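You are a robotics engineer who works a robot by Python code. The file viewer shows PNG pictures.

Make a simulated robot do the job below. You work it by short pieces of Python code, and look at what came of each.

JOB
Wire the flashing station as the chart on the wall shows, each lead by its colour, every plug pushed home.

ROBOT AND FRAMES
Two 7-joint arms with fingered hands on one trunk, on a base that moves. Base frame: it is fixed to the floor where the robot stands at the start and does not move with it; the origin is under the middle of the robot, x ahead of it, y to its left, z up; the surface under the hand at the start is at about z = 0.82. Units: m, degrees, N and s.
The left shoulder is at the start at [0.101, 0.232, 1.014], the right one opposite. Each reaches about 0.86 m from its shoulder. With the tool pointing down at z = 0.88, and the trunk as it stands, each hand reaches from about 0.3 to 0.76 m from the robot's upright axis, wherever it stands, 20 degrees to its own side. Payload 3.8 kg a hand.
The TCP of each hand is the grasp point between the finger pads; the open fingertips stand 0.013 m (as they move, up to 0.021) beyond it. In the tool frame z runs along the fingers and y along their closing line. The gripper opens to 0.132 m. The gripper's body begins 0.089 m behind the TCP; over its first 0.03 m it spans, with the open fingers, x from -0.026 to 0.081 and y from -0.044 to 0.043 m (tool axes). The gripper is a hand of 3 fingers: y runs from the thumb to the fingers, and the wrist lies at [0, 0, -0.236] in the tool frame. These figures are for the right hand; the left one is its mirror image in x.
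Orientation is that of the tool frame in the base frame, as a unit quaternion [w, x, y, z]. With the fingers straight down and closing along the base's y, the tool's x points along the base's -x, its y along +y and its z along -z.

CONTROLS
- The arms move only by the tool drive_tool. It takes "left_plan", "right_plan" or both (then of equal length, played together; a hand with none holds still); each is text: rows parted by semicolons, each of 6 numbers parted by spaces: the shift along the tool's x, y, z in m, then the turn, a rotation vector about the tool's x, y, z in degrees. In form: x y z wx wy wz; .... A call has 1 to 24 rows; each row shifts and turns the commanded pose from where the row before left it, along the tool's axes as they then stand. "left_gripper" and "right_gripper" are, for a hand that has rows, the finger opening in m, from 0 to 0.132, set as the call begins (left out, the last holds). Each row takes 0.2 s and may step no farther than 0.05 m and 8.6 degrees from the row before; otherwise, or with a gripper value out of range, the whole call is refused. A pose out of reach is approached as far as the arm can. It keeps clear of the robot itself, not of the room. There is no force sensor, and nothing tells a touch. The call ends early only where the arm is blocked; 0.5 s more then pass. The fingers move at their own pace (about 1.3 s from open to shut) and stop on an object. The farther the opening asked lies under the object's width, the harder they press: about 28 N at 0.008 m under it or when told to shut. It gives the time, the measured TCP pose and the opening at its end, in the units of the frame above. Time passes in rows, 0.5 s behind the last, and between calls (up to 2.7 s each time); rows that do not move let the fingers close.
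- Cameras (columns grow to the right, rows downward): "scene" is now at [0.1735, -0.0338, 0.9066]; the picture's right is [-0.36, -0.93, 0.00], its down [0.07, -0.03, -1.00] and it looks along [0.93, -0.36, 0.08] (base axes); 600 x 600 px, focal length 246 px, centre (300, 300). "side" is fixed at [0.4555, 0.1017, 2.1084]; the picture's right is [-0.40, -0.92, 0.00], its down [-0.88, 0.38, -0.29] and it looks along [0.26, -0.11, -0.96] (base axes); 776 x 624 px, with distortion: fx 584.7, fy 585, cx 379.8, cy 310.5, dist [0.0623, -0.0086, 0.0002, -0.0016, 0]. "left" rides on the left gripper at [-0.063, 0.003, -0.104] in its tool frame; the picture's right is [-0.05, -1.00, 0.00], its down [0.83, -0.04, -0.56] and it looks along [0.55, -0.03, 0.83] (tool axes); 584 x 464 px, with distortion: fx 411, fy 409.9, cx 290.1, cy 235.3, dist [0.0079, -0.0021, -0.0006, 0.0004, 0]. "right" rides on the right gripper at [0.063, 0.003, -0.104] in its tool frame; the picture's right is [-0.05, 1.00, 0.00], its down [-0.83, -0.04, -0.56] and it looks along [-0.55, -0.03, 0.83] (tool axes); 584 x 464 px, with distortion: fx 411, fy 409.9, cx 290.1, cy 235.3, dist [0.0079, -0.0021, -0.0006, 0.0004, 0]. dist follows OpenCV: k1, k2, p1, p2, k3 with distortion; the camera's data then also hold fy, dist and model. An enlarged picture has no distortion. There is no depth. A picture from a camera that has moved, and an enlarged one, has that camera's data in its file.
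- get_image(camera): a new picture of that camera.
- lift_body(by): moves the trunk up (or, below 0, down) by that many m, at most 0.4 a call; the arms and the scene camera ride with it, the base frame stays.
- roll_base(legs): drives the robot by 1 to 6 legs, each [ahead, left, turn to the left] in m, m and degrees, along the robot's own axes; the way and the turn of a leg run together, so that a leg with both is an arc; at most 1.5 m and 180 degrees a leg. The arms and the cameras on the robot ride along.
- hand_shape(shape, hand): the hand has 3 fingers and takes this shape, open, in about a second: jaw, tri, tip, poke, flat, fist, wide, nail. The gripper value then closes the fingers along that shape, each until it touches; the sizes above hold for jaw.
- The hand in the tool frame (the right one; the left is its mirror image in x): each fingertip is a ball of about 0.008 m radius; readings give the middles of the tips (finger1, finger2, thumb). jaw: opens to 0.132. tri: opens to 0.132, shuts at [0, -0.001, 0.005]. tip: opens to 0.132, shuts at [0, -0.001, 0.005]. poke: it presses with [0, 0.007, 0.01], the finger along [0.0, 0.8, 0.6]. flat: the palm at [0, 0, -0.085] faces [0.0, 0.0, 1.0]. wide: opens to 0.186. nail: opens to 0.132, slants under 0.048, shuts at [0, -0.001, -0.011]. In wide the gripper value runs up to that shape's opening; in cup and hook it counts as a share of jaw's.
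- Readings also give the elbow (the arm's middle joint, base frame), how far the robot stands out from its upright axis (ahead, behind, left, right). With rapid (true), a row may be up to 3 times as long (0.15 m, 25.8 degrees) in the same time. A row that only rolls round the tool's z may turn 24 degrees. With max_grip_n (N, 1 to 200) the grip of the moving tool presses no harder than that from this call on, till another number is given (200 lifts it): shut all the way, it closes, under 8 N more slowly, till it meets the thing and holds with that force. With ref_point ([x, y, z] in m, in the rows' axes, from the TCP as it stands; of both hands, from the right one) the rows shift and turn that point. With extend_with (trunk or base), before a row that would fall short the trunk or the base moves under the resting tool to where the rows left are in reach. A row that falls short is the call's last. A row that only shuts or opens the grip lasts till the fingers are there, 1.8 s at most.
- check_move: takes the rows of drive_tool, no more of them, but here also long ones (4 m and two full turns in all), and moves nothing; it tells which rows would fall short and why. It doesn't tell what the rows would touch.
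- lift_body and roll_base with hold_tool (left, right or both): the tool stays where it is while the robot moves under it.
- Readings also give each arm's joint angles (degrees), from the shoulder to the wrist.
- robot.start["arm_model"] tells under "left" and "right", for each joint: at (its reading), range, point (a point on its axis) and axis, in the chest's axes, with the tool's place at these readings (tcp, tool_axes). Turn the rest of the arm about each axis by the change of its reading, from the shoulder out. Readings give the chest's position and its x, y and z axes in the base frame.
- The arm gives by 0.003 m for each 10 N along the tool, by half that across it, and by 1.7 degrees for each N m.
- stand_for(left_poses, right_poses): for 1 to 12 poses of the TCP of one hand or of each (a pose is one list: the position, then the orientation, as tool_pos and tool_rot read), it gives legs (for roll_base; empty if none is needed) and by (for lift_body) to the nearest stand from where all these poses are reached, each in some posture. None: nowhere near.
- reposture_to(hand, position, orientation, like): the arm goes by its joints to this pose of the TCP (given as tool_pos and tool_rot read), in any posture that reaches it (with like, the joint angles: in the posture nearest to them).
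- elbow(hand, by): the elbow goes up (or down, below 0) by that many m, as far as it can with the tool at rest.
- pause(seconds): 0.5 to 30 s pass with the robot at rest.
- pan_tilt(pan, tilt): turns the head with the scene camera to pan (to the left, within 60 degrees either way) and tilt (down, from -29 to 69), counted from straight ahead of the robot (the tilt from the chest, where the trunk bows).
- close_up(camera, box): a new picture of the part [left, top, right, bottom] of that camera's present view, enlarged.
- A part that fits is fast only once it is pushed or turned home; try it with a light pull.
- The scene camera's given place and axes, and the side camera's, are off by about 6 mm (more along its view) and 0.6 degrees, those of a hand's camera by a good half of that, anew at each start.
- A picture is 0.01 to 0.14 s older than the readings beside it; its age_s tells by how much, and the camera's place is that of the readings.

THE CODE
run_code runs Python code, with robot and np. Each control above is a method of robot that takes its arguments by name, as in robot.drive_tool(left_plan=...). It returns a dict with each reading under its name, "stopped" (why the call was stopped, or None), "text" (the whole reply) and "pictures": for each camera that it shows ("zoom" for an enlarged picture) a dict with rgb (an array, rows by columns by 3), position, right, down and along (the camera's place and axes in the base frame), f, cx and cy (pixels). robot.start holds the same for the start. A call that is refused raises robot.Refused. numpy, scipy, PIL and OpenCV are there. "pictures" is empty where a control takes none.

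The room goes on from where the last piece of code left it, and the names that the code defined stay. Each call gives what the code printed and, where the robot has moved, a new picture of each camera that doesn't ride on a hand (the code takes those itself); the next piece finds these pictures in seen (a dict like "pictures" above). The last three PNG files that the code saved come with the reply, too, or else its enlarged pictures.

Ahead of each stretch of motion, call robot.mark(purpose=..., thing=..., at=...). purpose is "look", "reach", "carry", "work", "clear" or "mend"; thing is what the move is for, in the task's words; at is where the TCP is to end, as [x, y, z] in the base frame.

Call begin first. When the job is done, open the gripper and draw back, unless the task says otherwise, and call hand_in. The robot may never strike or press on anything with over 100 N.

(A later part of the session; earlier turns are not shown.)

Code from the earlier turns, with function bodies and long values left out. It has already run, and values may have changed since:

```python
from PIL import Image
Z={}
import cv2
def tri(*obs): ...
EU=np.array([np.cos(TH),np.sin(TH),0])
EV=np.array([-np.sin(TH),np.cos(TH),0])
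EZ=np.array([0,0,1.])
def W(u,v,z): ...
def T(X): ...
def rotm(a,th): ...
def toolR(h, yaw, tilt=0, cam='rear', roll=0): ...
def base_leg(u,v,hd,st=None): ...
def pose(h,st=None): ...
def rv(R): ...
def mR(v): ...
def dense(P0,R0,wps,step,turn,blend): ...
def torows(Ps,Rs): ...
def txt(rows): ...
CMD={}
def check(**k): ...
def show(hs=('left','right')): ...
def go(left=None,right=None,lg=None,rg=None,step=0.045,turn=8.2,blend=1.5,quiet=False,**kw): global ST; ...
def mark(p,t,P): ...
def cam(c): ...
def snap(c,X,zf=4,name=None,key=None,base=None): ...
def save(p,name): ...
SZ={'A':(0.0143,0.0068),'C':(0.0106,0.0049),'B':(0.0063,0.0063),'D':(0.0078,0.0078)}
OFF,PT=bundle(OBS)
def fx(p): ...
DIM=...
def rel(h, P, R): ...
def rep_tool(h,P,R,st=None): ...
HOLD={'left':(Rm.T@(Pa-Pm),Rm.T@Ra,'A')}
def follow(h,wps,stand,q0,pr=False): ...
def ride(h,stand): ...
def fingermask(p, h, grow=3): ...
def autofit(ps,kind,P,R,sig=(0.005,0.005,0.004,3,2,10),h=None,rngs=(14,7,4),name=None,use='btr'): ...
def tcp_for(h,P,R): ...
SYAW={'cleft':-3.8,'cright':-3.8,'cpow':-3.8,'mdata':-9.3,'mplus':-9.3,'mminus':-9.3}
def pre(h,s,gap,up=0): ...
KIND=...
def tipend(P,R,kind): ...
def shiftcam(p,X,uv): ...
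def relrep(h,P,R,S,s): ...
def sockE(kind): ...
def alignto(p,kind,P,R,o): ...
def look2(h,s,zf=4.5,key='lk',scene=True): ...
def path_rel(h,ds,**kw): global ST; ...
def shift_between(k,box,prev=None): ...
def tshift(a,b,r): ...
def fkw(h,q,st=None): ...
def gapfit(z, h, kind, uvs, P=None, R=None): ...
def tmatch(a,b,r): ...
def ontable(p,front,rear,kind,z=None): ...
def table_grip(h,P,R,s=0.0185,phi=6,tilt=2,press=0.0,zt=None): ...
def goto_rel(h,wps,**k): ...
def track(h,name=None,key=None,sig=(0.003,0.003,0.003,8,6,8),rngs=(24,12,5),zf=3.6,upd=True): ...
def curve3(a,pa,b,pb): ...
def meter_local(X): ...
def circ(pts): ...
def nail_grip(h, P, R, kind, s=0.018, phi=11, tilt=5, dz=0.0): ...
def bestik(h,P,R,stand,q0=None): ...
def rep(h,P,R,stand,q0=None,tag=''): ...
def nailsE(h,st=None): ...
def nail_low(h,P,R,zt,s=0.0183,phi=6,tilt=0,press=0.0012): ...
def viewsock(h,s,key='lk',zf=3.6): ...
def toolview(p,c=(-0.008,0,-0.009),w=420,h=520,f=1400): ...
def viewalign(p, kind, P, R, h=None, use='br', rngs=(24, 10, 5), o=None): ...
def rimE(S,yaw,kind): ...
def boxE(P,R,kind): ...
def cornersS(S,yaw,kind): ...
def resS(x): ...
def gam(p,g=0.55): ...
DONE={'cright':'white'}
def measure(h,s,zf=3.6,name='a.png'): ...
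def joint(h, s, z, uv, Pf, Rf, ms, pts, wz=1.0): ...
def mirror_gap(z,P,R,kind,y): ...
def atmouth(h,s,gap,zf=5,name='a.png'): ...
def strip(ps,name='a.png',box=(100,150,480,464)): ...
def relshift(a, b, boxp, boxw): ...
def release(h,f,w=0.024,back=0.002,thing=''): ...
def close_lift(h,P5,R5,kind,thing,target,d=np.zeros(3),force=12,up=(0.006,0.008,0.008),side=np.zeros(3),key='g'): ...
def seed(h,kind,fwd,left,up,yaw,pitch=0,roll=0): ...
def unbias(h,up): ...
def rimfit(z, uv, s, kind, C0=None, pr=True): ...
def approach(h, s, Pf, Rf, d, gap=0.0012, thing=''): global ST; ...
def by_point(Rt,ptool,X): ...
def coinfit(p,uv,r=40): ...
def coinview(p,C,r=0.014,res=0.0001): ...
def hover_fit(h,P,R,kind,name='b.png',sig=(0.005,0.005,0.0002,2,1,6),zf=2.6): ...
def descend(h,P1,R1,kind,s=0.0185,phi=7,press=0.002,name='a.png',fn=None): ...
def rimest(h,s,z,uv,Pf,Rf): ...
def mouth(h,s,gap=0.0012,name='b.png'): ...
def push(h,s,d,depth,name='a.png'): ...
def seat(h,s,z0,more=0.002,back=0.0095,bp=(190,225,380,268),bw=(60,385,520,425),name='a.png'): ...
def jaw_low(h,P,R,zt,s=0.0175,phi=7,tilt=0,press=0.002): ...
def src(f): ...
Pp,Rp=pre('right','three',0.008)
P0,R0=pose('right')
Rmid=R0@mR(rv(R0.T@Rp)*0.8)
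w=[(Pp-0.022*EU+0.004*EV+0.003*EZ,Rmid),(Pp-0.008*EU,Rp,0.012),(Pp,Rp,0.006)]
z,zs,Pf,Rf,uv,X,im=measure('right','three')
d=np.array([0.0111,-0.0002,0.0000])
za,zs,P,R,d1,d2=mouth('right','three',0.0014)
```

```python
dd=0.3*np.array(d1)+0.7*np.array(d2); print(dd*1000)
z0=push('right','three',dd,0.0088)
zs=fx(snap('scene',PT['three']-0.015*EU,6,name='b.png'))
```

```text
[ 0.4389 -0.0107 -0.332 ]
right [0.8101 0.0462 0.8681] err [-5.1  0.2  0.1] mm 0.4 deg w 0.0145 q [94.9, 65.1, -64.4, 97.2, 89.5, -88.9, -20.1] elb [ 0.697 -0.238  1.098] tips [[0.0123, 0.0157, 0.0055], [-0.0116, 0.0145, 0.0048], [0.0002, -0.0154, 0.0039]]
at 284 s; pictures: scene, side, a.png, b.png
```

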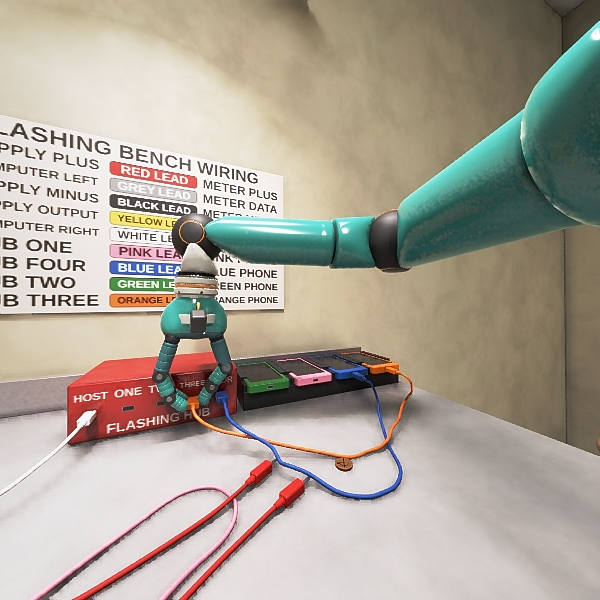

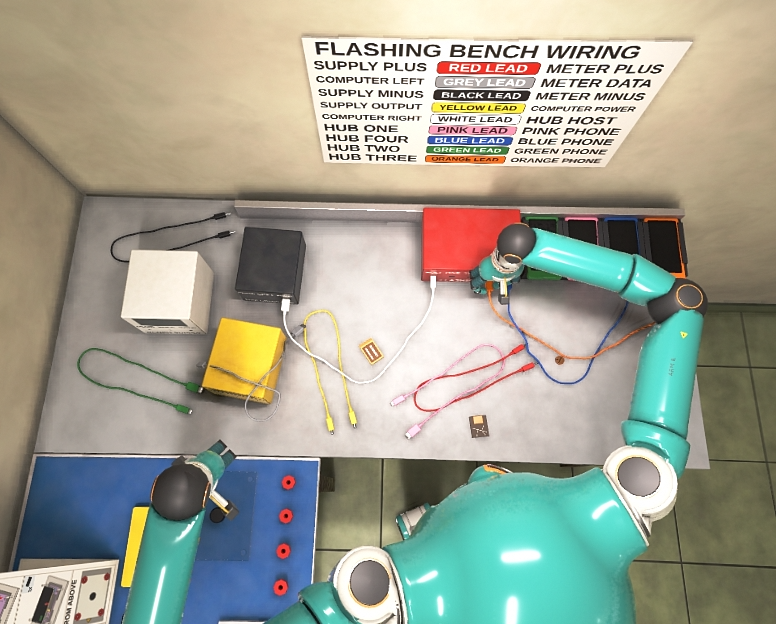

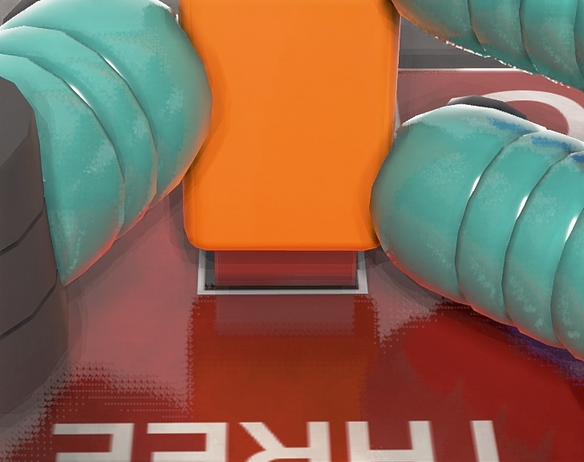

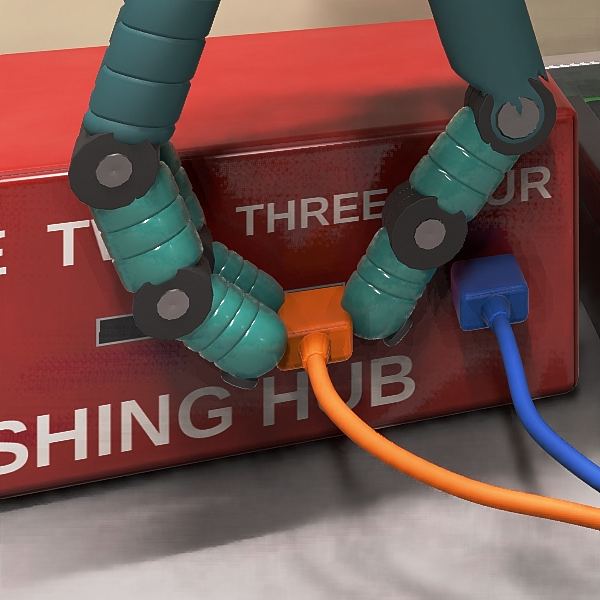

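```python
h='right'
path_rel(h,[0.0018*EU]); show((h,))
Pa,Ra=pose(h)
# ease the grip and shift back, turning the finger side away from the wall
Pc,Rc=CMD[h]; dR=rotm(EZ,np.radians(2.5))
Ps=np.array([Pc,Pc-0.0015*EU,Pc-0.0035*EU,Pc-0.0058*EU]); Rs_=np.array([Rc,Rc,rotm(EZ,np.radians(1.2))@Rc,dR@Rc])
ST=robot.drive_tool(right_plan=txt(torows(Ps,Rs_)),right_gripper=0.021); CMD[h]=(Ps[-1],Rs_[-1]); show((h,))
Pl=Pa+Ra@HOLD[h][0]; Rl=Ra@HOLD[h][1]
z=fx(snap(h,Pl-0.008*EU,3.2,key='lk')); Pf,Rf=autofit(z,'A',Pl,Rl,h=h,sig=(0.002,0.002,0.0002,2,1.0,3),rngs=(20,10,5),use='br',name='a.png'); rep_tool(h,Pf,Rf); print(T(Pf))
zs=fx(snap('scene',PT['three']-0.015*EU,6,name='b.png'))
```

```text
right [0.8099 0.0456 0.867 ] err [-7.1 -0.4 -1. ] mm 0.5 deg w 0.0145 q [94.9, 65.0, -64.4, 96.8, 89.5, -88.9, -20.3] elb [ 0.698 -0.238  1.102] tips [[0.0123, 0.0157, 0.0055], [-0.0116, 0.0145, 0.0048], [0.0002, -0.0154, 0.0039]]
right [0.8102 0.0473 0.8681] err [-1.   1.3  0.1] mm 0.2 deg w 0.0193 q [94.7, 65.1, -64.4, 97.6, 89.1, -88.8, -21.9] elb [ 0.697 -0.243  1.1  ] tips [[0.012, 0.0179, 0.0051], [-0.0126, 0.0165, 0.0044], [-0.001, -0.0183, 0.0042]]
auto dx [1.13 0.6  0.1 ] [-0.3  0.   1.3] sd [0.19 0.13 0.19] [1.2 0.9 0.3] n 81 in 51
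in hand: front face fwd/left/up mm [17.39 -2.53 -8.61] yaw/pitch(down+)/roll [-5.1  0.8 -1.7]
[0.8278 0.0469 0.8596]
at 286 s; pictures: scene, side, a.png, b.png
```

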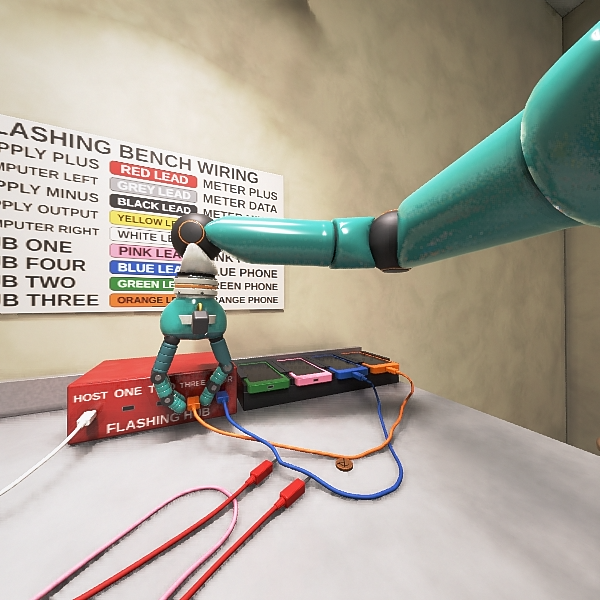

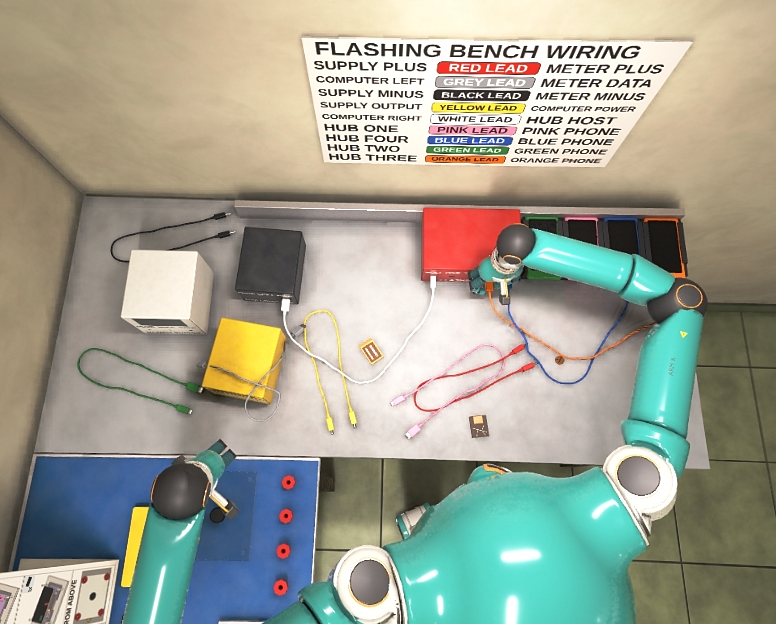

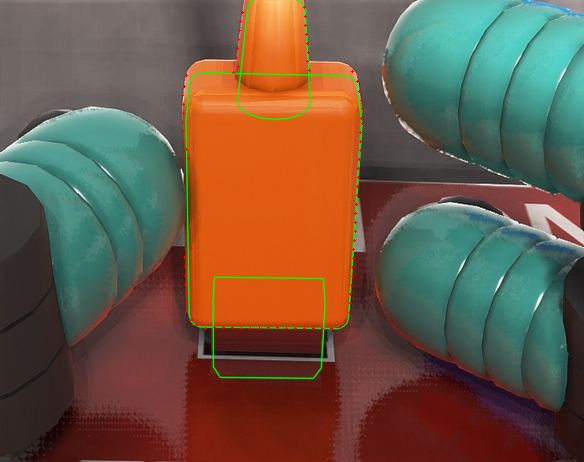

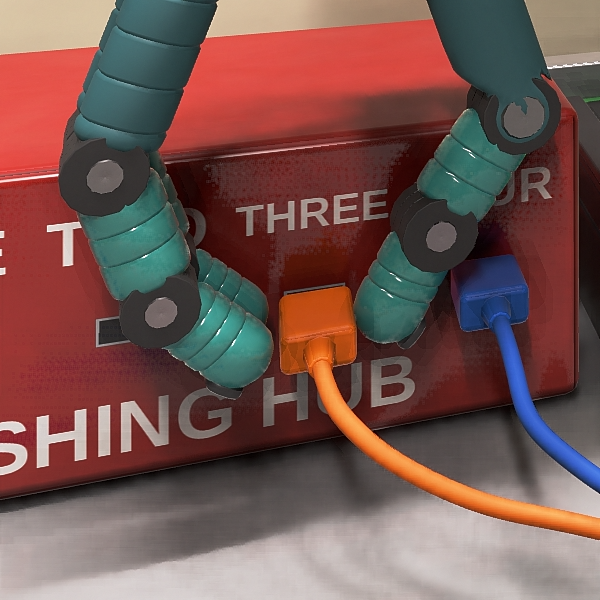

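```python
path_rel(h,[-0.0022*EU-0.0010*EV]); show((h,))
path_rel(h,[np.zeros(3)]*2,right_gripper=0.0,max_grip_n=12); show((h,))
Pm,Rm=pose(h); HOLD[h]=(Rm.T@(Pf-Pm),Rm.T@Rf,'A')
z=fx(snap(h,Pf-0.008*EU,3.2,key='lk')); Pf2,Rf2=autofit(z,'A',Pf,Rf,h=h,sig=(0.002,0.002,0.002,2,1.0,3),rngs=(20,10,5),use='br',name='a.png'); rep_tool(h,Pf2,Rf2); print(T(Pf2))
```

```text
right [0.8053 0.045  0.8688] err [-3.7  0.   0.8] mm 0.2 deg w 0.0194 q [94.5, 65.6, -64.2, 98.6, 89.2, -88.8, -21.4] elb [ 0.695 -0.244  1.102] tips [[0.012, 0.0179, 0.0051], [-0.0126, 0.0165, 0.0044], [-0.001, -0.0183, 0.0042]]
right [0.805  0.045  0.8687] err [-4.  -0.   0.7] mm 0.2 deg w 0.015 q [94.5, 65.6, -64.2, 98.7, 89.2, -88.8, -21.4] elb [ 0.695 -0.244  1.102] tips [[0.0116, 0.0119, 0.005], [-0.0115, 0.0144, 0.0035], [-0.0001, -0.0154, 0.0039]]
auto dx [ 0.82 -1.26 -1.81] [-1.2  0.3  1.3] sd [0.58 0.16 0.72] [1.3 1.  0.4] n 60 in 35
in hand: front face fwd/left/up mm [ 23.51  -2.21 -11.06] yaw/pitch(down+)/roll [-3.8  1.1 -2.9]
[0.8286 0.0457 0.8578]
at 287 s; pictures: scene, side, a.png
```

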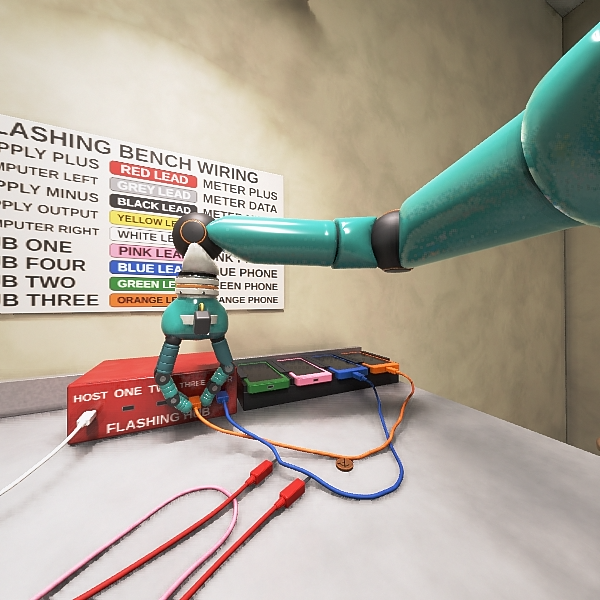

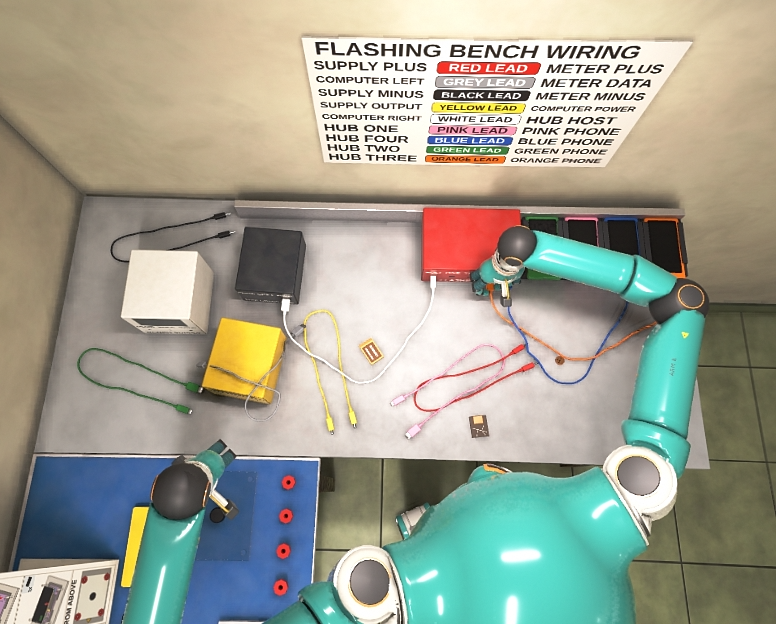

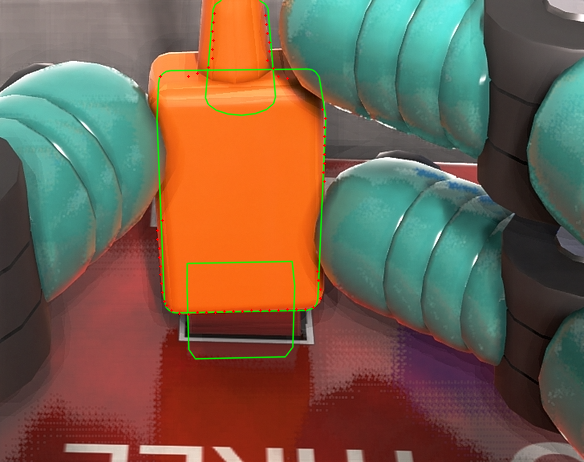

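```python
HOLD[h]=(Rm.T@(Pf-Pm),Rm.T@Rf,'A')
z0=push(h,'three',np.array([0,0.0003,0.0]),0.008)
zs=fx(snap('scene',PT['three']-0.015*EU,6,name='b.png'))
```

```text
right [0.8118 0.0467 0.8676] err [-5.2  1.4 -0.4] mm 0.5 deg w 0.0123 q [94.8, 64.9, -64.2, 96.6, 89.5, -89.2, -22.9] elb [ 0.699 -0.238  1.099] tips [[0.0115, 0.0095, 0.0054], [-0.0118, 0.0129, 0.0048], [0.0001, -0.015, 0.003]]
at 289 s; pictures: scene, side, a.png, b.png
```

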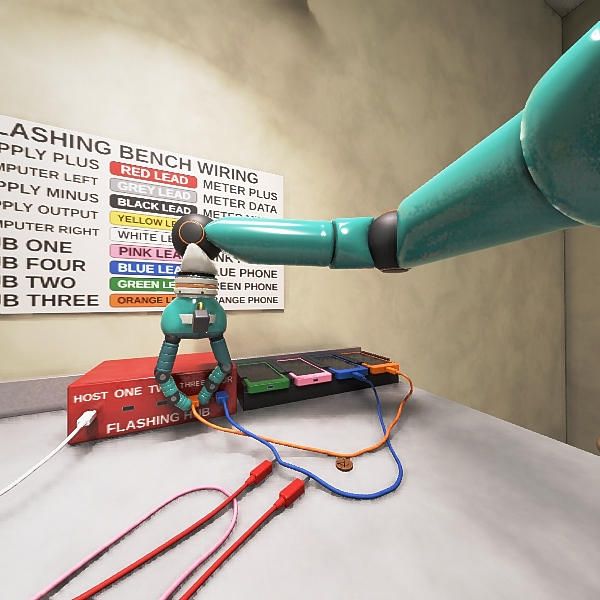

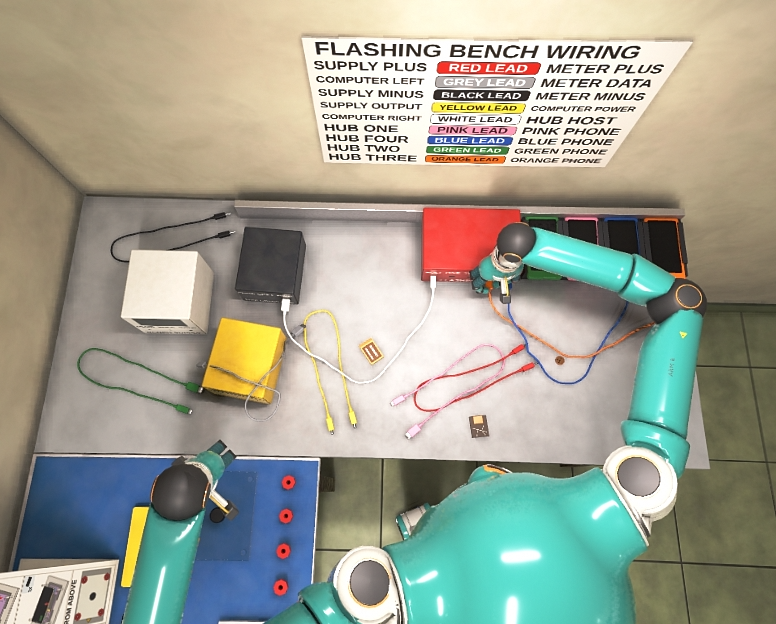

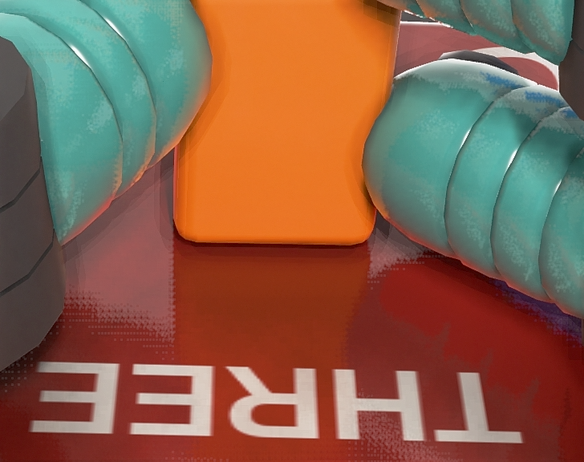

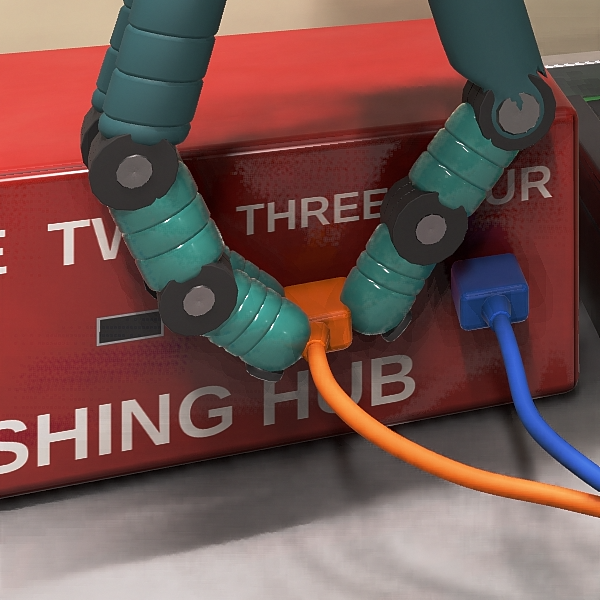

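```python
seat(h,'three',z0,more=0.003,back=0.0075,bp=(190,205,360,255),bw=(40,355,520,445))
```

```text
right [0.8121 0.0467 0.8675] err [-7.9  1.4 -0.5] mm 0.6 deg w 0.0123 q [94.8, 64.7, -64.2, 96.2, 89.6, -89.3, -23.3] elb [ 0.697 -0.237  1.1  ] tips [[0.0115, 0.0095, 0.0054], [-0.0118, 0.0129, 0.0048], [0.0001, -0.015, 0.003]]
right [0.8114 0.0466 0.8675] err [-1.1  1.3 -0.5] mm 0.1 deg w 0.0122 q [94.6, 65.1, -64.1, 97.2, 89.2, -89.1, -22.4] elb [ 0.698 -0.241  1.1  ] tips [[0.0115, 0.0095, 0.0054], [-0.0118, 0.0129, 0.0048], [0.0001, -0.015, 0.003]]
plug dy -1 wall dy -4 0.99 0.99
plug dy 3 wall dy 1 0.99 1.0
at 290 s; pictures: scene, side, a.png
```

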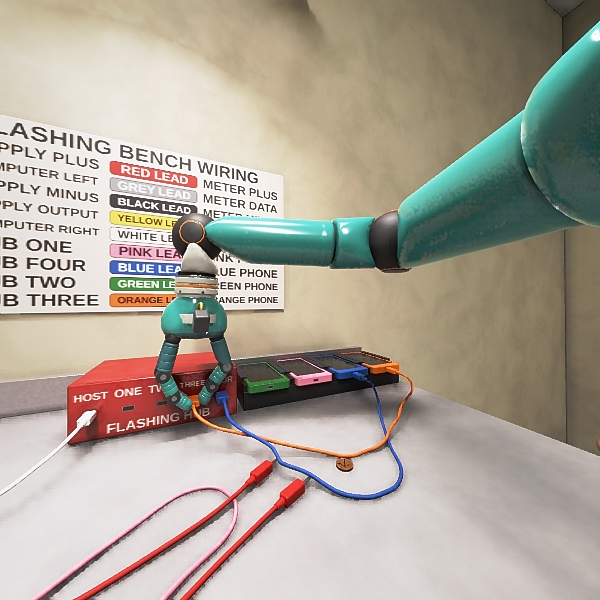

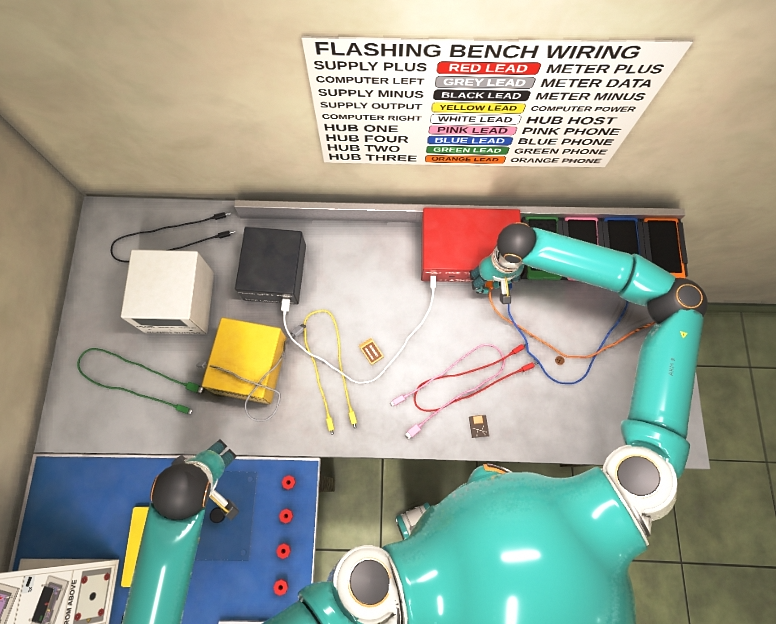

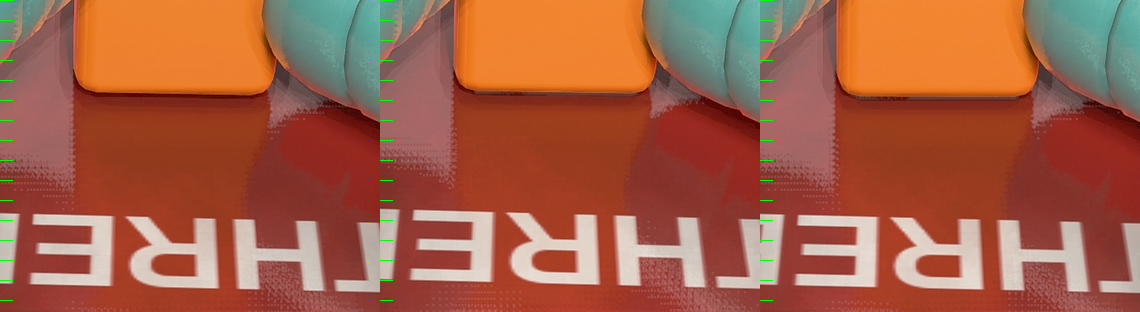

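```python
z1,_=viewsock(h,'three',zf=4)
path_rel(h,[-0.002*EU]); show((h,)); z2,_=viewsock(h,'three',zf=4)
strip([z1,z2],'a.png'); r=relshift(z1,z2,(190,205,360,255),(40,355,520,445)); print(r)
```

```text
right [0.8098 0.0452 0.8678] err [-0.7 -0.1 -0.2] mm 0.2 deg w 0.0122 q [94.5, 65.3, -64.0, 97.7, 89.1, -89.0, -22.0] elb [ 0.698 -0.241  1.1  ] tips [[0.0117, 0.0095, 0.0042], [-0.0126, 0.0137, 0.0047], [0.0001, -0.015, 0.003]]
[(np.int64(0), np.int64(4), 1.0), (np.int64(1), np.int64(6), 0.99)]
at 290 s; pictures: scene, side, a.png
```

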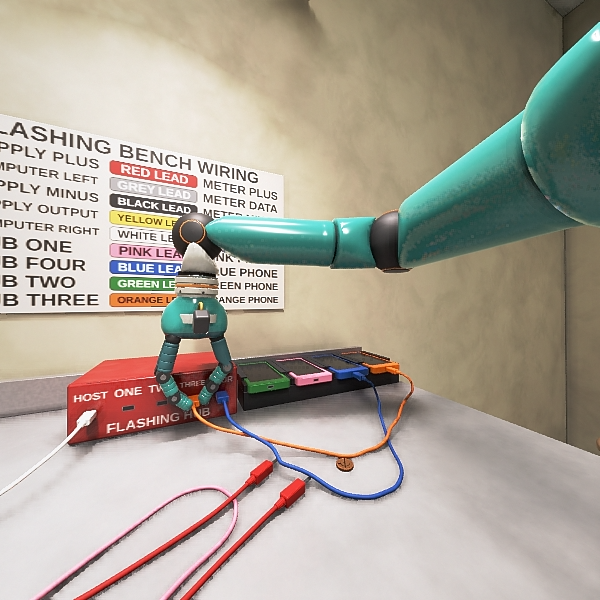

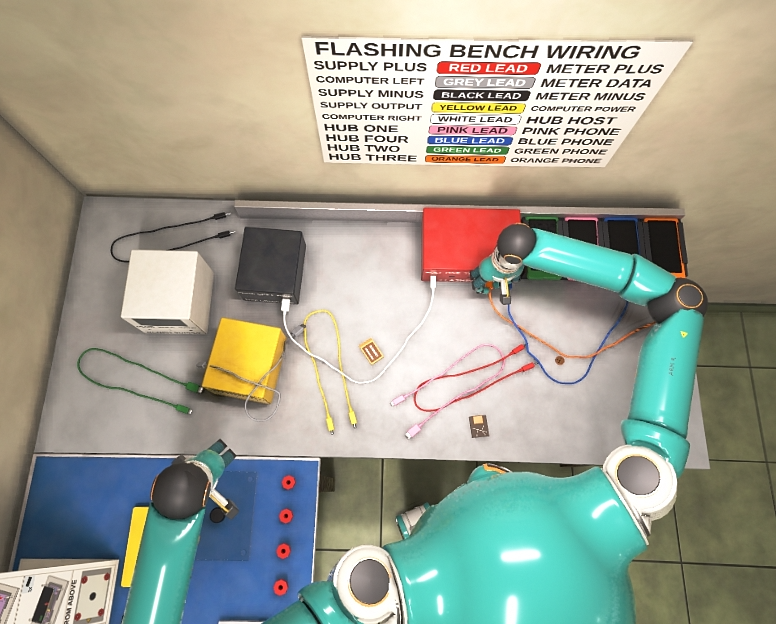

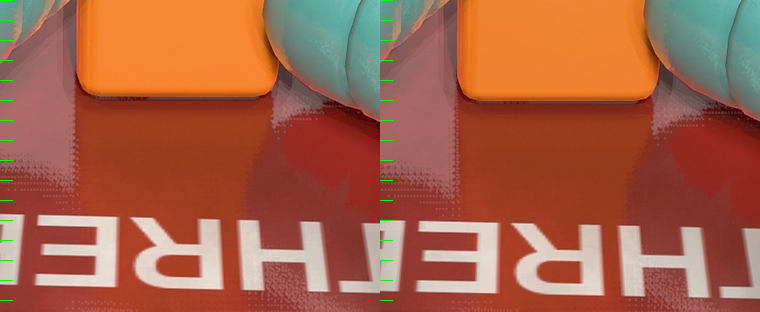

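```python
DONE['three']='orange'
Pc,Rc=CMD[h]; mark('clear','orange lead, large plug',Pc+[0,0,0.06])
Ps=np.array([Pc,Pc-0.0005*EU,Pc-0.001*EU,Pc-0.002*EU+0.010*EZ,Pc-0.004*EU+0.028*EZ,Pc-0.012*EU+0.055*EZ]); 
ST=robot.drive_tool(right_plan=txt(torows(Ps,np.array([Rc]*len(Ps)))),right_gripper=0.021); CMD[h]=(Ps[-1],Rc); HOLD.pop(h,None); show((h,))
c=cam('side')
zz=snap('side',W(0.60,0.10,0.82),3.0,name='a.png',base=c)
z2=snap('scene',W(0.62,0.08,0.82),2.0,name='b.png')
z3=snap('scene',PT['three'],5.0,name='c.png')
```

```text
right [0.7965 0.0453 0.9241] err [-2.  -0.   1.1] mm 0.2 deg w 0.0205 q [98.9, 67.0, -60.8, 100.1, 93.4, -94.8, -19.8] elb [ 0.697 -0.243  1.122] tips [[0.0124, 0.0187, 0.0055], [-0.0123, 0.0188, 0.005], [0.0001, -0.0204, 0.0059]]
at 292 s; pictures: scene, side, a.png, b.png, c.png
```

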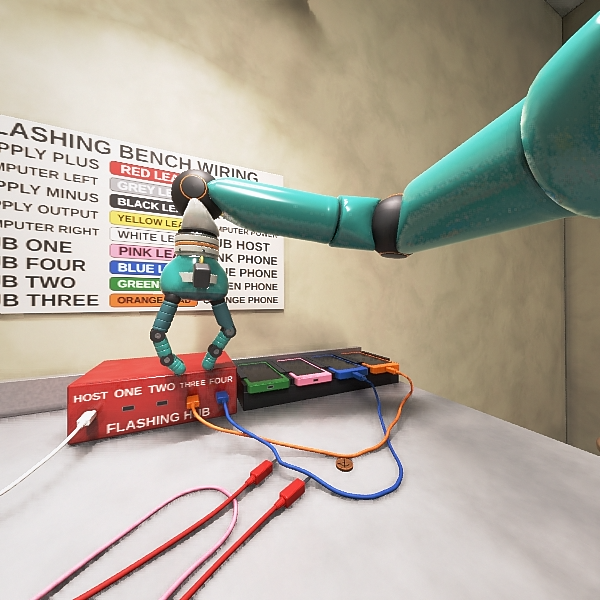

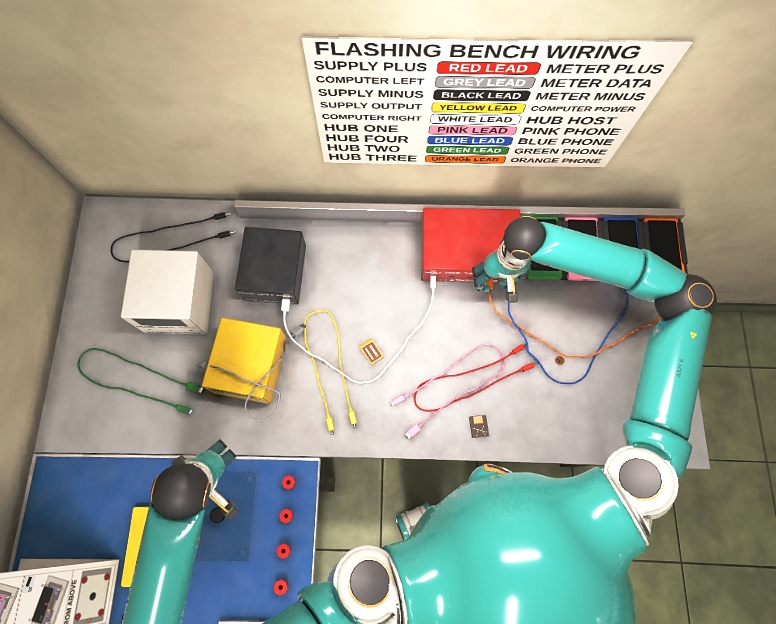

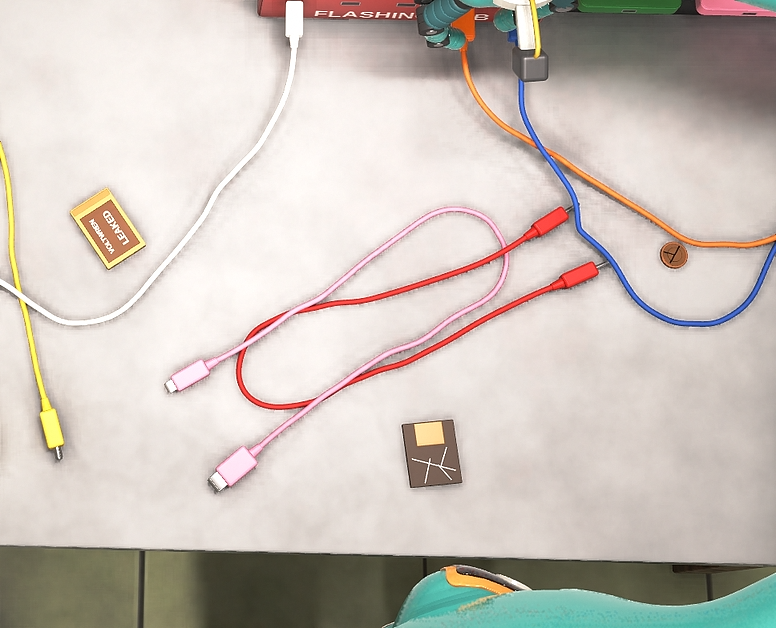

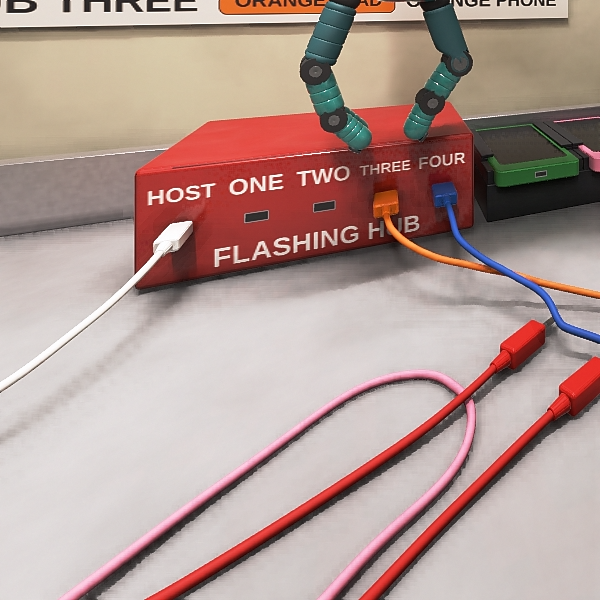

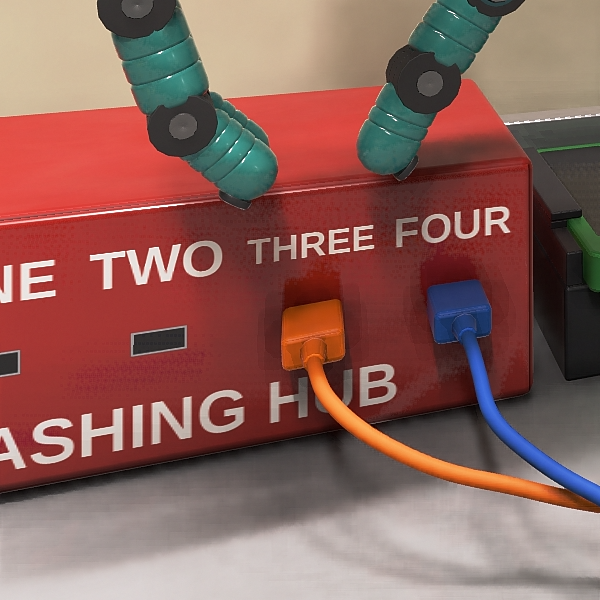

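```python
c=cam('side')
zz=snap('side',W(0.62,0.56,0.86),3.6,name='a.png',base=c,key='g1')
cl=cam('left'); save(cl,'b.png')
Image.fromarray(np.hstack([Z['q16']['rgb'][:600,:600] if Z['q16']['rgb'].shape[0]>=600 else cv2.resize(Z['q16']['rgb'],(755,600)),Z['q17']['rgb'][:600,:600] if Z['q17']['rgb'].shape[0]>=600 else cv2.resize(Z['q17']['rgb'],(755,600))])).save('c.png')
print(Z['q16']['cam'],Z['q17']['cam'],Z['q16']['rgb'].shape,Z['q17']['rgb'].shape)
print(DIM,SZ,KIND,SYAW)
print({k:v for k,v in ST.items() if k not in('pictures','text')})
```

```text
side scene (628, 776, 3) (600, 600, 3)
{'C': {'L': 0.026, 'W': 0.013, 'H': 0.009, 'Lt': 0.007, 'Wt': 0.0083, 'Ht': 0.0026}, 'A': {'L': 0.026, 'W': 0.017, 'H': 0.01, 'Lt': 0.01, 'Wt': 0.012, 'Ht': 0.0045}, 'B': {'L': 0.026, 'W': 0.012, 'H': 0.011, 'Lt': 0.013, 'Wt': 0.004, 'Ht': 0.004}, 'D': {'L': 0.026, 'W': 0.012, 'H': 0.011, 'Lt': 0.01, 'Wt': 0.0055, 'Ht': 0.0055}} {'A': (0.0143, 0.0068), 'C': (0.0106, 0.0049), 'B': (0.0063, 0.0063), 'D': (0.0078, 0.0078)} {'host': 'C', 'one': 'A', 'two': 'A', 'three': 'A', 'four': 'A', 'pgreen': 'C', 'ppink': 'C', 'pblue': 'C', 'porange': 'C', 'cleft': 'A', 'cright': 'A', 'cpow': 'D', 'mdata': 'C', 'mplus': 'B', 'mminus': 'B', 'splus': 'B', 'sminus': 'B', 'sout': 'D'} {'cleft': -4.2, 'cright': -4.2, 'cpow': -4.2, 'mdata': -9.5, 'mplus': -9.5, 'mminus': -9.5}
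{'stopped': None, 'clock': 292.3, 'left_tool_pos': [0.6049, 0.3623, 1.0521], 'left_tool_rot': [-0.02, 0.976, 0.19, 0.104], 'left_gripper_width': 0.0224, 'left_shape': 'jaw', 'left_fingertips': [[-0.0118, 0.021, 0.006], [0.0113, 0.0193, 0.0067], [0.0002, -0.0212, 0.0045]], 'left_joint angles': [102.2, 129.3, -57.8, 127.5, -68.2, 90.8, 144.2], 'left_elbow': [0.2997, 0.4831, 1.2277], 'right_tool_pos': [0.742, -0.293, 0.9241], 'right_tool_rot': [0.01, 0.163, 0.986, 0.014], 'right_gripper_width': 0.0205, 'right_shape': 'jaw', 'right_fingertips': [[0.0124, 0.0187, 0.0055], [-0.0123, 0.0188, 0.005], [0.0001, -0.0204, 0.0059]], 'right_joint angles': [98.9, 67.0, -60.8, 100.1, 93.4, -94.8, -19.8], 'right_elbow': [0.5311, -0.5132, 1.1219], "right joints allow a turn about the tool's z of": [190.0, -150.0], 'trunk travel left (down, up)': [-0.401, 0.08], 'robot x, y, heading': [0.2353, -0.0497, -4.4], 'stands out': [0.571, 0.28, 0.609, 0.509], 'chest position': [0.2695, -0.0493, 1.1028], 'chest axes': [[0.9139, -0.0701, -0.3999], [0.0764, 0.9971, -0.0001], [0.3987, -0.0305, 0.9166]], 'head pan, tilt': [-45.0, 0.0]}
at 292 s; pictures: a.png, b.png, c.png
```

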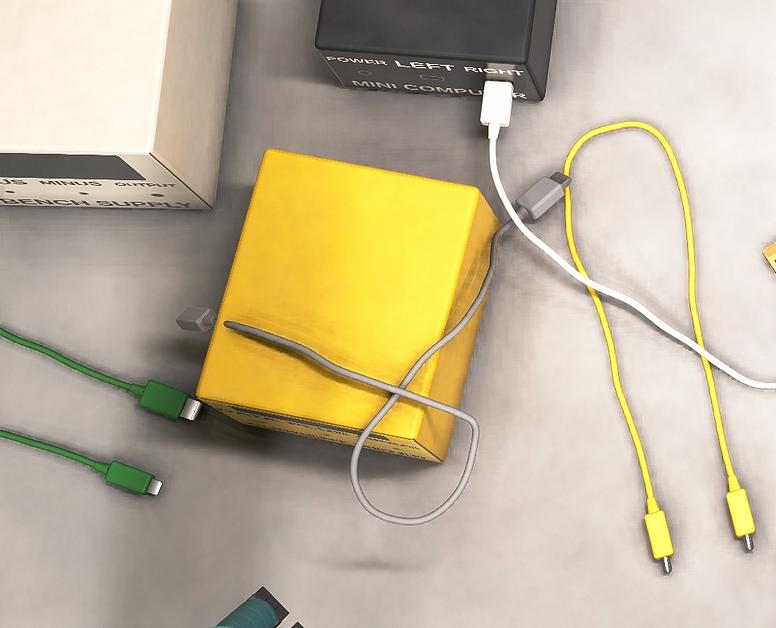

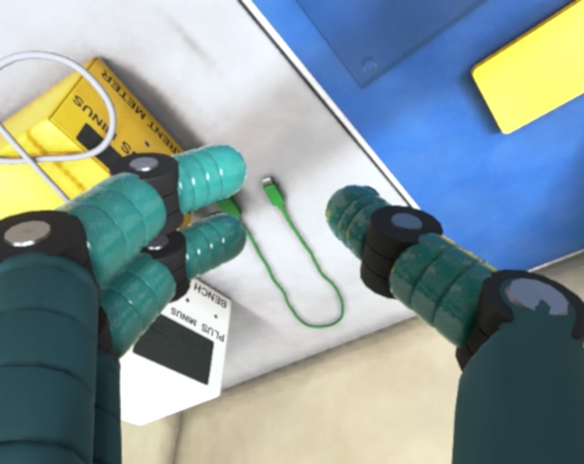

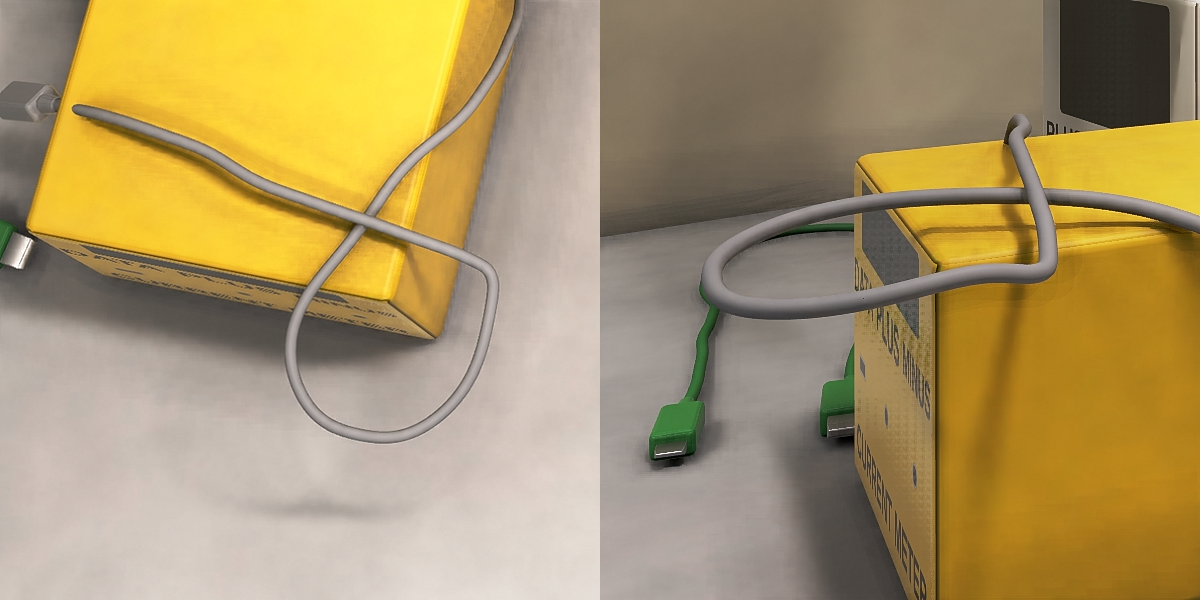

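```python
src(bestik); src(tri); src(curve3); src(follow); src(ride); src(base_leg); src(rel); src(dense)
PT['sminus']=W(0.693,0.748,0.861); PT['sout']=W(0.693,0.703,0.861)
L='left'
tests={'pinch':(W(0.60,0.625,0.915),toolR(L,75)),'Ctop':(W(0.654,0.60,0.909),toolR(L,48)),'mdata':(W(0.538,0.631,0.852),toolR(L,-16.5)),'cleft':(W(0.75,0.543,0.869),toolR(L,-11)),
 'red1':(W(0.665,-0.005,0.82),toolR(L,-62)),'splus':(W(0.675,0.793,0.855),toolR(L,-7)),'mminus':(W(0.524,0.549,0.869),toolR(L,-16.5)),'green':(W(0.532,0.73,0.817),toolR(L,-115))}
for stand in [(0.30,0.12,0),(0.25,0.12,10),(0.235,0.054,20.4),(0.28,0.12,-15)]:
    for k,(P,R) in tests.items(): rep(L,P,R,stand,tag=k)
    print()
```

```text
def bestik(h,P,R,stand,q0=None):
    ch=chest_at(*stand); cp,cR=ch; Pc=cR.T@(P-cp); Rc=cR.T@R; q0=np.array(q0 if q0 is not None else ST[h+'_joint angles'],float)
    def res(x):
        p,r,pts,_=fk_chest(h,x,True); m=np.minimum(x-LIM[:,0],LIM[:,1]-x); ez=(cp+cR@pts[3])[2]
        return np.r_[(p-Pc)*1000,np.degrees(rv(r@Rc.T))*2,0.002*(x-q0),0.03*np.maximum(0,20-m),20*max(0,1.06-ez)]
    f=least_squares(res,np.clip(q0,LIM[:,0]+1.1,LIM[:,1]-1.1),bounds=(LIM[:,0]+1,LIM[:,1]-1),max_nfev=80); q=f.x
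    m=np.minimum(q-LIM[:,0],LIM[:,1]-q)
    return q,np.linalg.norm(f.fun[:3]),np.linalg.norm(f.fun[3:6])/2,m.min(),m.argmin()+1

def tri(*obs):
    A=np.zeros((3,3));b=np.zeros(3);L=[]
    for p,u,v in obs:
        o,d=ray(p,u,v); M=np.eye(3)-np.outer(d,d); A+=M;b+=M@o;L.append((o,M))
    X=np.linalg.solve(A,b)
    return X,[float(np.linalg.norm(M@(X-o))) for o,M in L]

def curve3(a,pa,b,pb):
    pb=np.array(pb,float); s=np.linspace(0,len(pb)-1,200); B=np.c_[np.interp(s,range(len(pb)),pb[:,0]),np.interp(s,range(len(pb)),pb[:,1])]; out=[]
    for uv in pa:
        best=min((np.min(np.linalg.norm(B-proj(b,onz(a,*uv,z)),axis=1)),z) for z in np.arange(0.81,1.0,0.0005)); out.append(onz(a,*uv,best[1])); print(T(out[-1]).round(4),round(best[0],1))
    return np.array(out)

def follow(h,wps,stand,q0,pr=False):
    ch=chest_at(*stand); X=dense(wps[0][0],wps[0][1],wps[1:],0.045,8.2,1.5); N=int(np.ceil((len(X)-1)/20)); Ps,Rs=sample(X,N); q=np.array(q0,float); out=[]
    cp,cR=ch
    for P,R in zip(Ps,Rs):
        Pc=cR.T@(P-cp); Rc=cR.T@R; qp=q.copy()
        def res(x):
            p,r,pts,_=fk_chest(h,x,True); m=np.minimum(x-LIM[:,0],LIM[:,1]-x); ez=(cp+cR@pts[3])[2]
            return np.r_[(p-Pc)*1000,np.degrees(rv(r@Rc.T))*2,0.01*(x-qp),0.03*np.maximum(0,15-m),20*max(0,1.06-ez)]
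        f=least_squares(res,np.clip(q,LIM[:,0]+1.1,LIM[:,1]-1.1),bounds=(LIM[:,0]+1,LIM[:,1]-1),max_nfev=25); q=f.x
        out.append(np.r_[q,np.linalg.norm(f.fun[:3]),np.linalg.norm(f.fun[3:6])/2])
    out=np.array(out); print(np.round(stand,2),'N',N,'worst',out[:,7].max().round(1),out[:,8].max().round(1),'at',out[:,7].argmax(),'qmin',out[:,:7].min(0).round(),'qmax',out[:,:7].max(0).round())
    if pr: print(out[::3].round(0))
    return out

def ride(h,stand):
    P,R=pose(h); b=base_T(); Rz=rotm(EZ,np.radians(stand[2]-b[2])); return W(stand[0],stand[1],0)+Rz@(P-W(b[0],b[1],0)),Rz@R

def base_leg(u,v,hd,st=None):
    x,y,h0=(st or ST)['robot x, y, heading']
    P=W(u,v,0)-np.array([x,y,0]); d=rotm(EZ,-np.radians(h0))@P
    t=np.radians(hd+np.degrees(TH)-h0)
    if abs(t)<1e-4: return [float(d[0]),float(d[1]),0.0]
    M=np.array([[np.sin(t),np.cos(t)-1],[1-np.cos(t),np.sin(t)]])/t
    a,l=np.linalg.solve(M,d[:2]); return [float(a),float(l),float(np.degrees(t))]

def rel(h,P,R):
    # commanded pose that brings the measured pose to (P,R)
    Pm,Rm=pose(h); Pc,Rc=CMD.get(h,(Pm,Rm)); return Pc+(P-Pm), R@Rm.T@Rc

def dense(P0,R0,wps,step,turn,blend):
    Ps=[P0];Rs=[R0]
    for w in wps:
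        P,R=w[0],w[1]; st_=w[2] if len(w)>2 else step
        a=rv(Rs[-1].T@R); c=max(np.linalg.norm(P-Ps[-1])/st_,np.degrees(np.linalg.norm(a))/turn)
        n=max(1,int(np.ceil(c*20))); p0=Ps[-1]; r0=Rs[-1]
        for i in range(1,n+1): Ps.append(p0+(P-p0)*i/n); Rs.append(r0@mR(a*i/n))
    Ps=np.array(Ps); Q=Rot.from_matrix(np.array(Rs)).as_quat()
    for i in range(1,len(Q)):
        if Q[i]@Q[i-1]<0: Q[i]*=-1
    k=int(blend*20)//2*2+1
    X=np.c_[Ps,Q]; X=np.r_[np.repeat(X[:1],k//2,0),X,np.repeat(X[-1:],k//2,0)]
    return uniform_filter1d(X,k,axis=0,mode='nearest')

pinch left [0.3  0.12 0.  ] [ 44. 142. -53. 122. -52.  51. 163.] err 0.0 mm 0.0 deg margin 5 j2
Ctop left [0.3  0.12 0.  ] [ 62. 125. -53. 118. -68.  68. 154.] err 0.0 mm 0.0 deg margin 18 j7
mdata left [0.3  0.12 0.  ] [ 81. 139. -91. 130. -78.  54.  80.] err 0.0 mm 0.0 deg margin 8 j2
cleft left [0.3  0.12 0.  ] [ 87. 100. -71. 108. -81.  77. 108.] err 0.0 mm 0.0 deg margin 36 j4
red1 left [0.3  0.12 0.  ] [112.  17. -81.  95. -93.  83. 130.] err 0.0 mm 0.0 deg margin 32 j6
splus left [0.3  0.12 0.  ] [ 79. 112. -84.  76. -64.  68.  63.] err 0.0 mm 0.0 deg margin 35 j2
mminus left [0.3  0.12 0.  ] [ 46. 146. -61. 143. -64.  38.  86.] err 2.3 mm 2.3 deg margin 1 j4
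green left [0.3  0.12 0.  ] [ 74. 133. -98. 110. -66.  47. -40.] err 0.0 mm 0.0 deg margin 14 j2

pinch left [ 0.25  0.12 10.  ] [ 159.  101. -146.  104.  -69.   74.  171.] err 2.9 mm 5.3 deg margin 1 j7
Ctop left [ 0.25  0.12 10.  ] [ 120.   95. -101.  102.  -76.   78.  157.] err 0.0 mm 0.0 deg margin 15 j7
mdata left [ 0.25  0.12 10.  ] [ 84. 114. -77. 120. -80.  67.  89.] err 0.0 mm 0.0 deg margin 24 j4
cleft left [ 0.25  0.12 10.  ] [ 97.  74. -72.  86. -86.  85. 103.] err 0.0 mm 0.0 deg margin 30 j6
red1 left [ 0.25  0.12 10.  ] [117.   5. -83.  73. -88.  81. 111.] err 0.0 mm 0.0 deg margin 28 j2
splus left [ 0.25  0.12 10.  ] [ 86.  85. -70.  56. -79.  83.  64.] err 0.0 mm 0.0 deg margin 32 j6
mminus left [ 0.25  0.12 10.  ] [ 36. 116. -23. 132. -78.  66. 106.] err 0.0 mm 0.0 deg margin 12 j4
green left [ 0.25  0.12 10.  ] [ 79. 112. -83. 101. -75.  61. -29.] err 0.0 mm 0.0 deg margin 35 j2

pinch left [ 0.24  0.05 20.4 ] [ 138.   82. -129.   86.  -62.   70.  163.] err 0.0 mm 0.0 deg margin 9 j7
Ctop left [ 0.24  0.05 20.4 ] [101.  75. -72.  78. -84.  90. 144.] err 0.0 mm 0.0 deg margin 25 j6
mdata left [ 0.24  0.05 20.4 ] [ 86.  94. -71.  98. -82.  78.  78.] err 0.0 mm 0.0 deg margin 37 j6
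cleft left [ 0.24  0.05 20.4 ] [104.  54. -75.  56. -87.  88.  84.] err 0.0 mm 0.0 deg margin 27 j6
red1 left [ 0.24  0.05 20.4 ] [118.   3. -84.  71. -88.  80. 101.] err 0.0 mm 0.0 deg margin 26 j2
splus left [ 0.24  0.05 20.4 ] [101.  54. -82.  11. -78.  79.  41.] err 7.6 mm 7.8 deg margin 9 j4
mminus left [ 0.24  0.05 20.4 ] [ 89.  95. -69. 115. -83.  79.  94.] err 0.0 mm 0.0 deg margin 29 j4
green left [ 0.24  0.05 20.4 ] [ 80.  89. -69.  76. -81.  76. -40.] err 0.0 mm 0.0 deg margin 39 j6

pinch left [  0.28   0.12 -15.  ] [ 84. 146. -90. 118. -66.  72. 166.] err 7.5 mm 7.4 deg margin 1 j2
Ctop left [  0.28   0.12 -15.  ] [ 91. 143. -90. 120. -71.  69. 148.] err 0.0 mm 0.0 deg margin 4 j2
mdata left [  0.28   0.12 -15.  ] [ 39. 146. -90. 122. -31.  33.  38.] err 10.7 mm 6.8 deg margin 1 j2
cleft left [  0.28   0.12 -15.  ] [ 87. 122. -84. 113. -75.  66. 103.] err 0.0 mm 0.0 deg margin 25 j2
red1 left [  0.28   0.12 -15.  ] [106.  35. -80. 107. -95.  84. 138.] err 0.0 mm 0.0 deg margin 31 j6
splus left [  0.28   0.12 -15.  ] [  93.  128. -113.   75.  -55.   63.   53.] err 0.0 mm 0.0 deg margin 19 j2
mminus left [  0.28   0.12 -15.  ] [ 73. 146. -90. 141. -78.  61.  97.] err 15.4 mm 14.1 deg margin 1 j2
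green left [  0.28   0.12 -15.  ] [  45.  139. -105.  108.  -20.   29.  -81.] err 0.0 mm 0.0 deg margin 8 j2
at 292 s; pictures: none, as the robot has not moved
```

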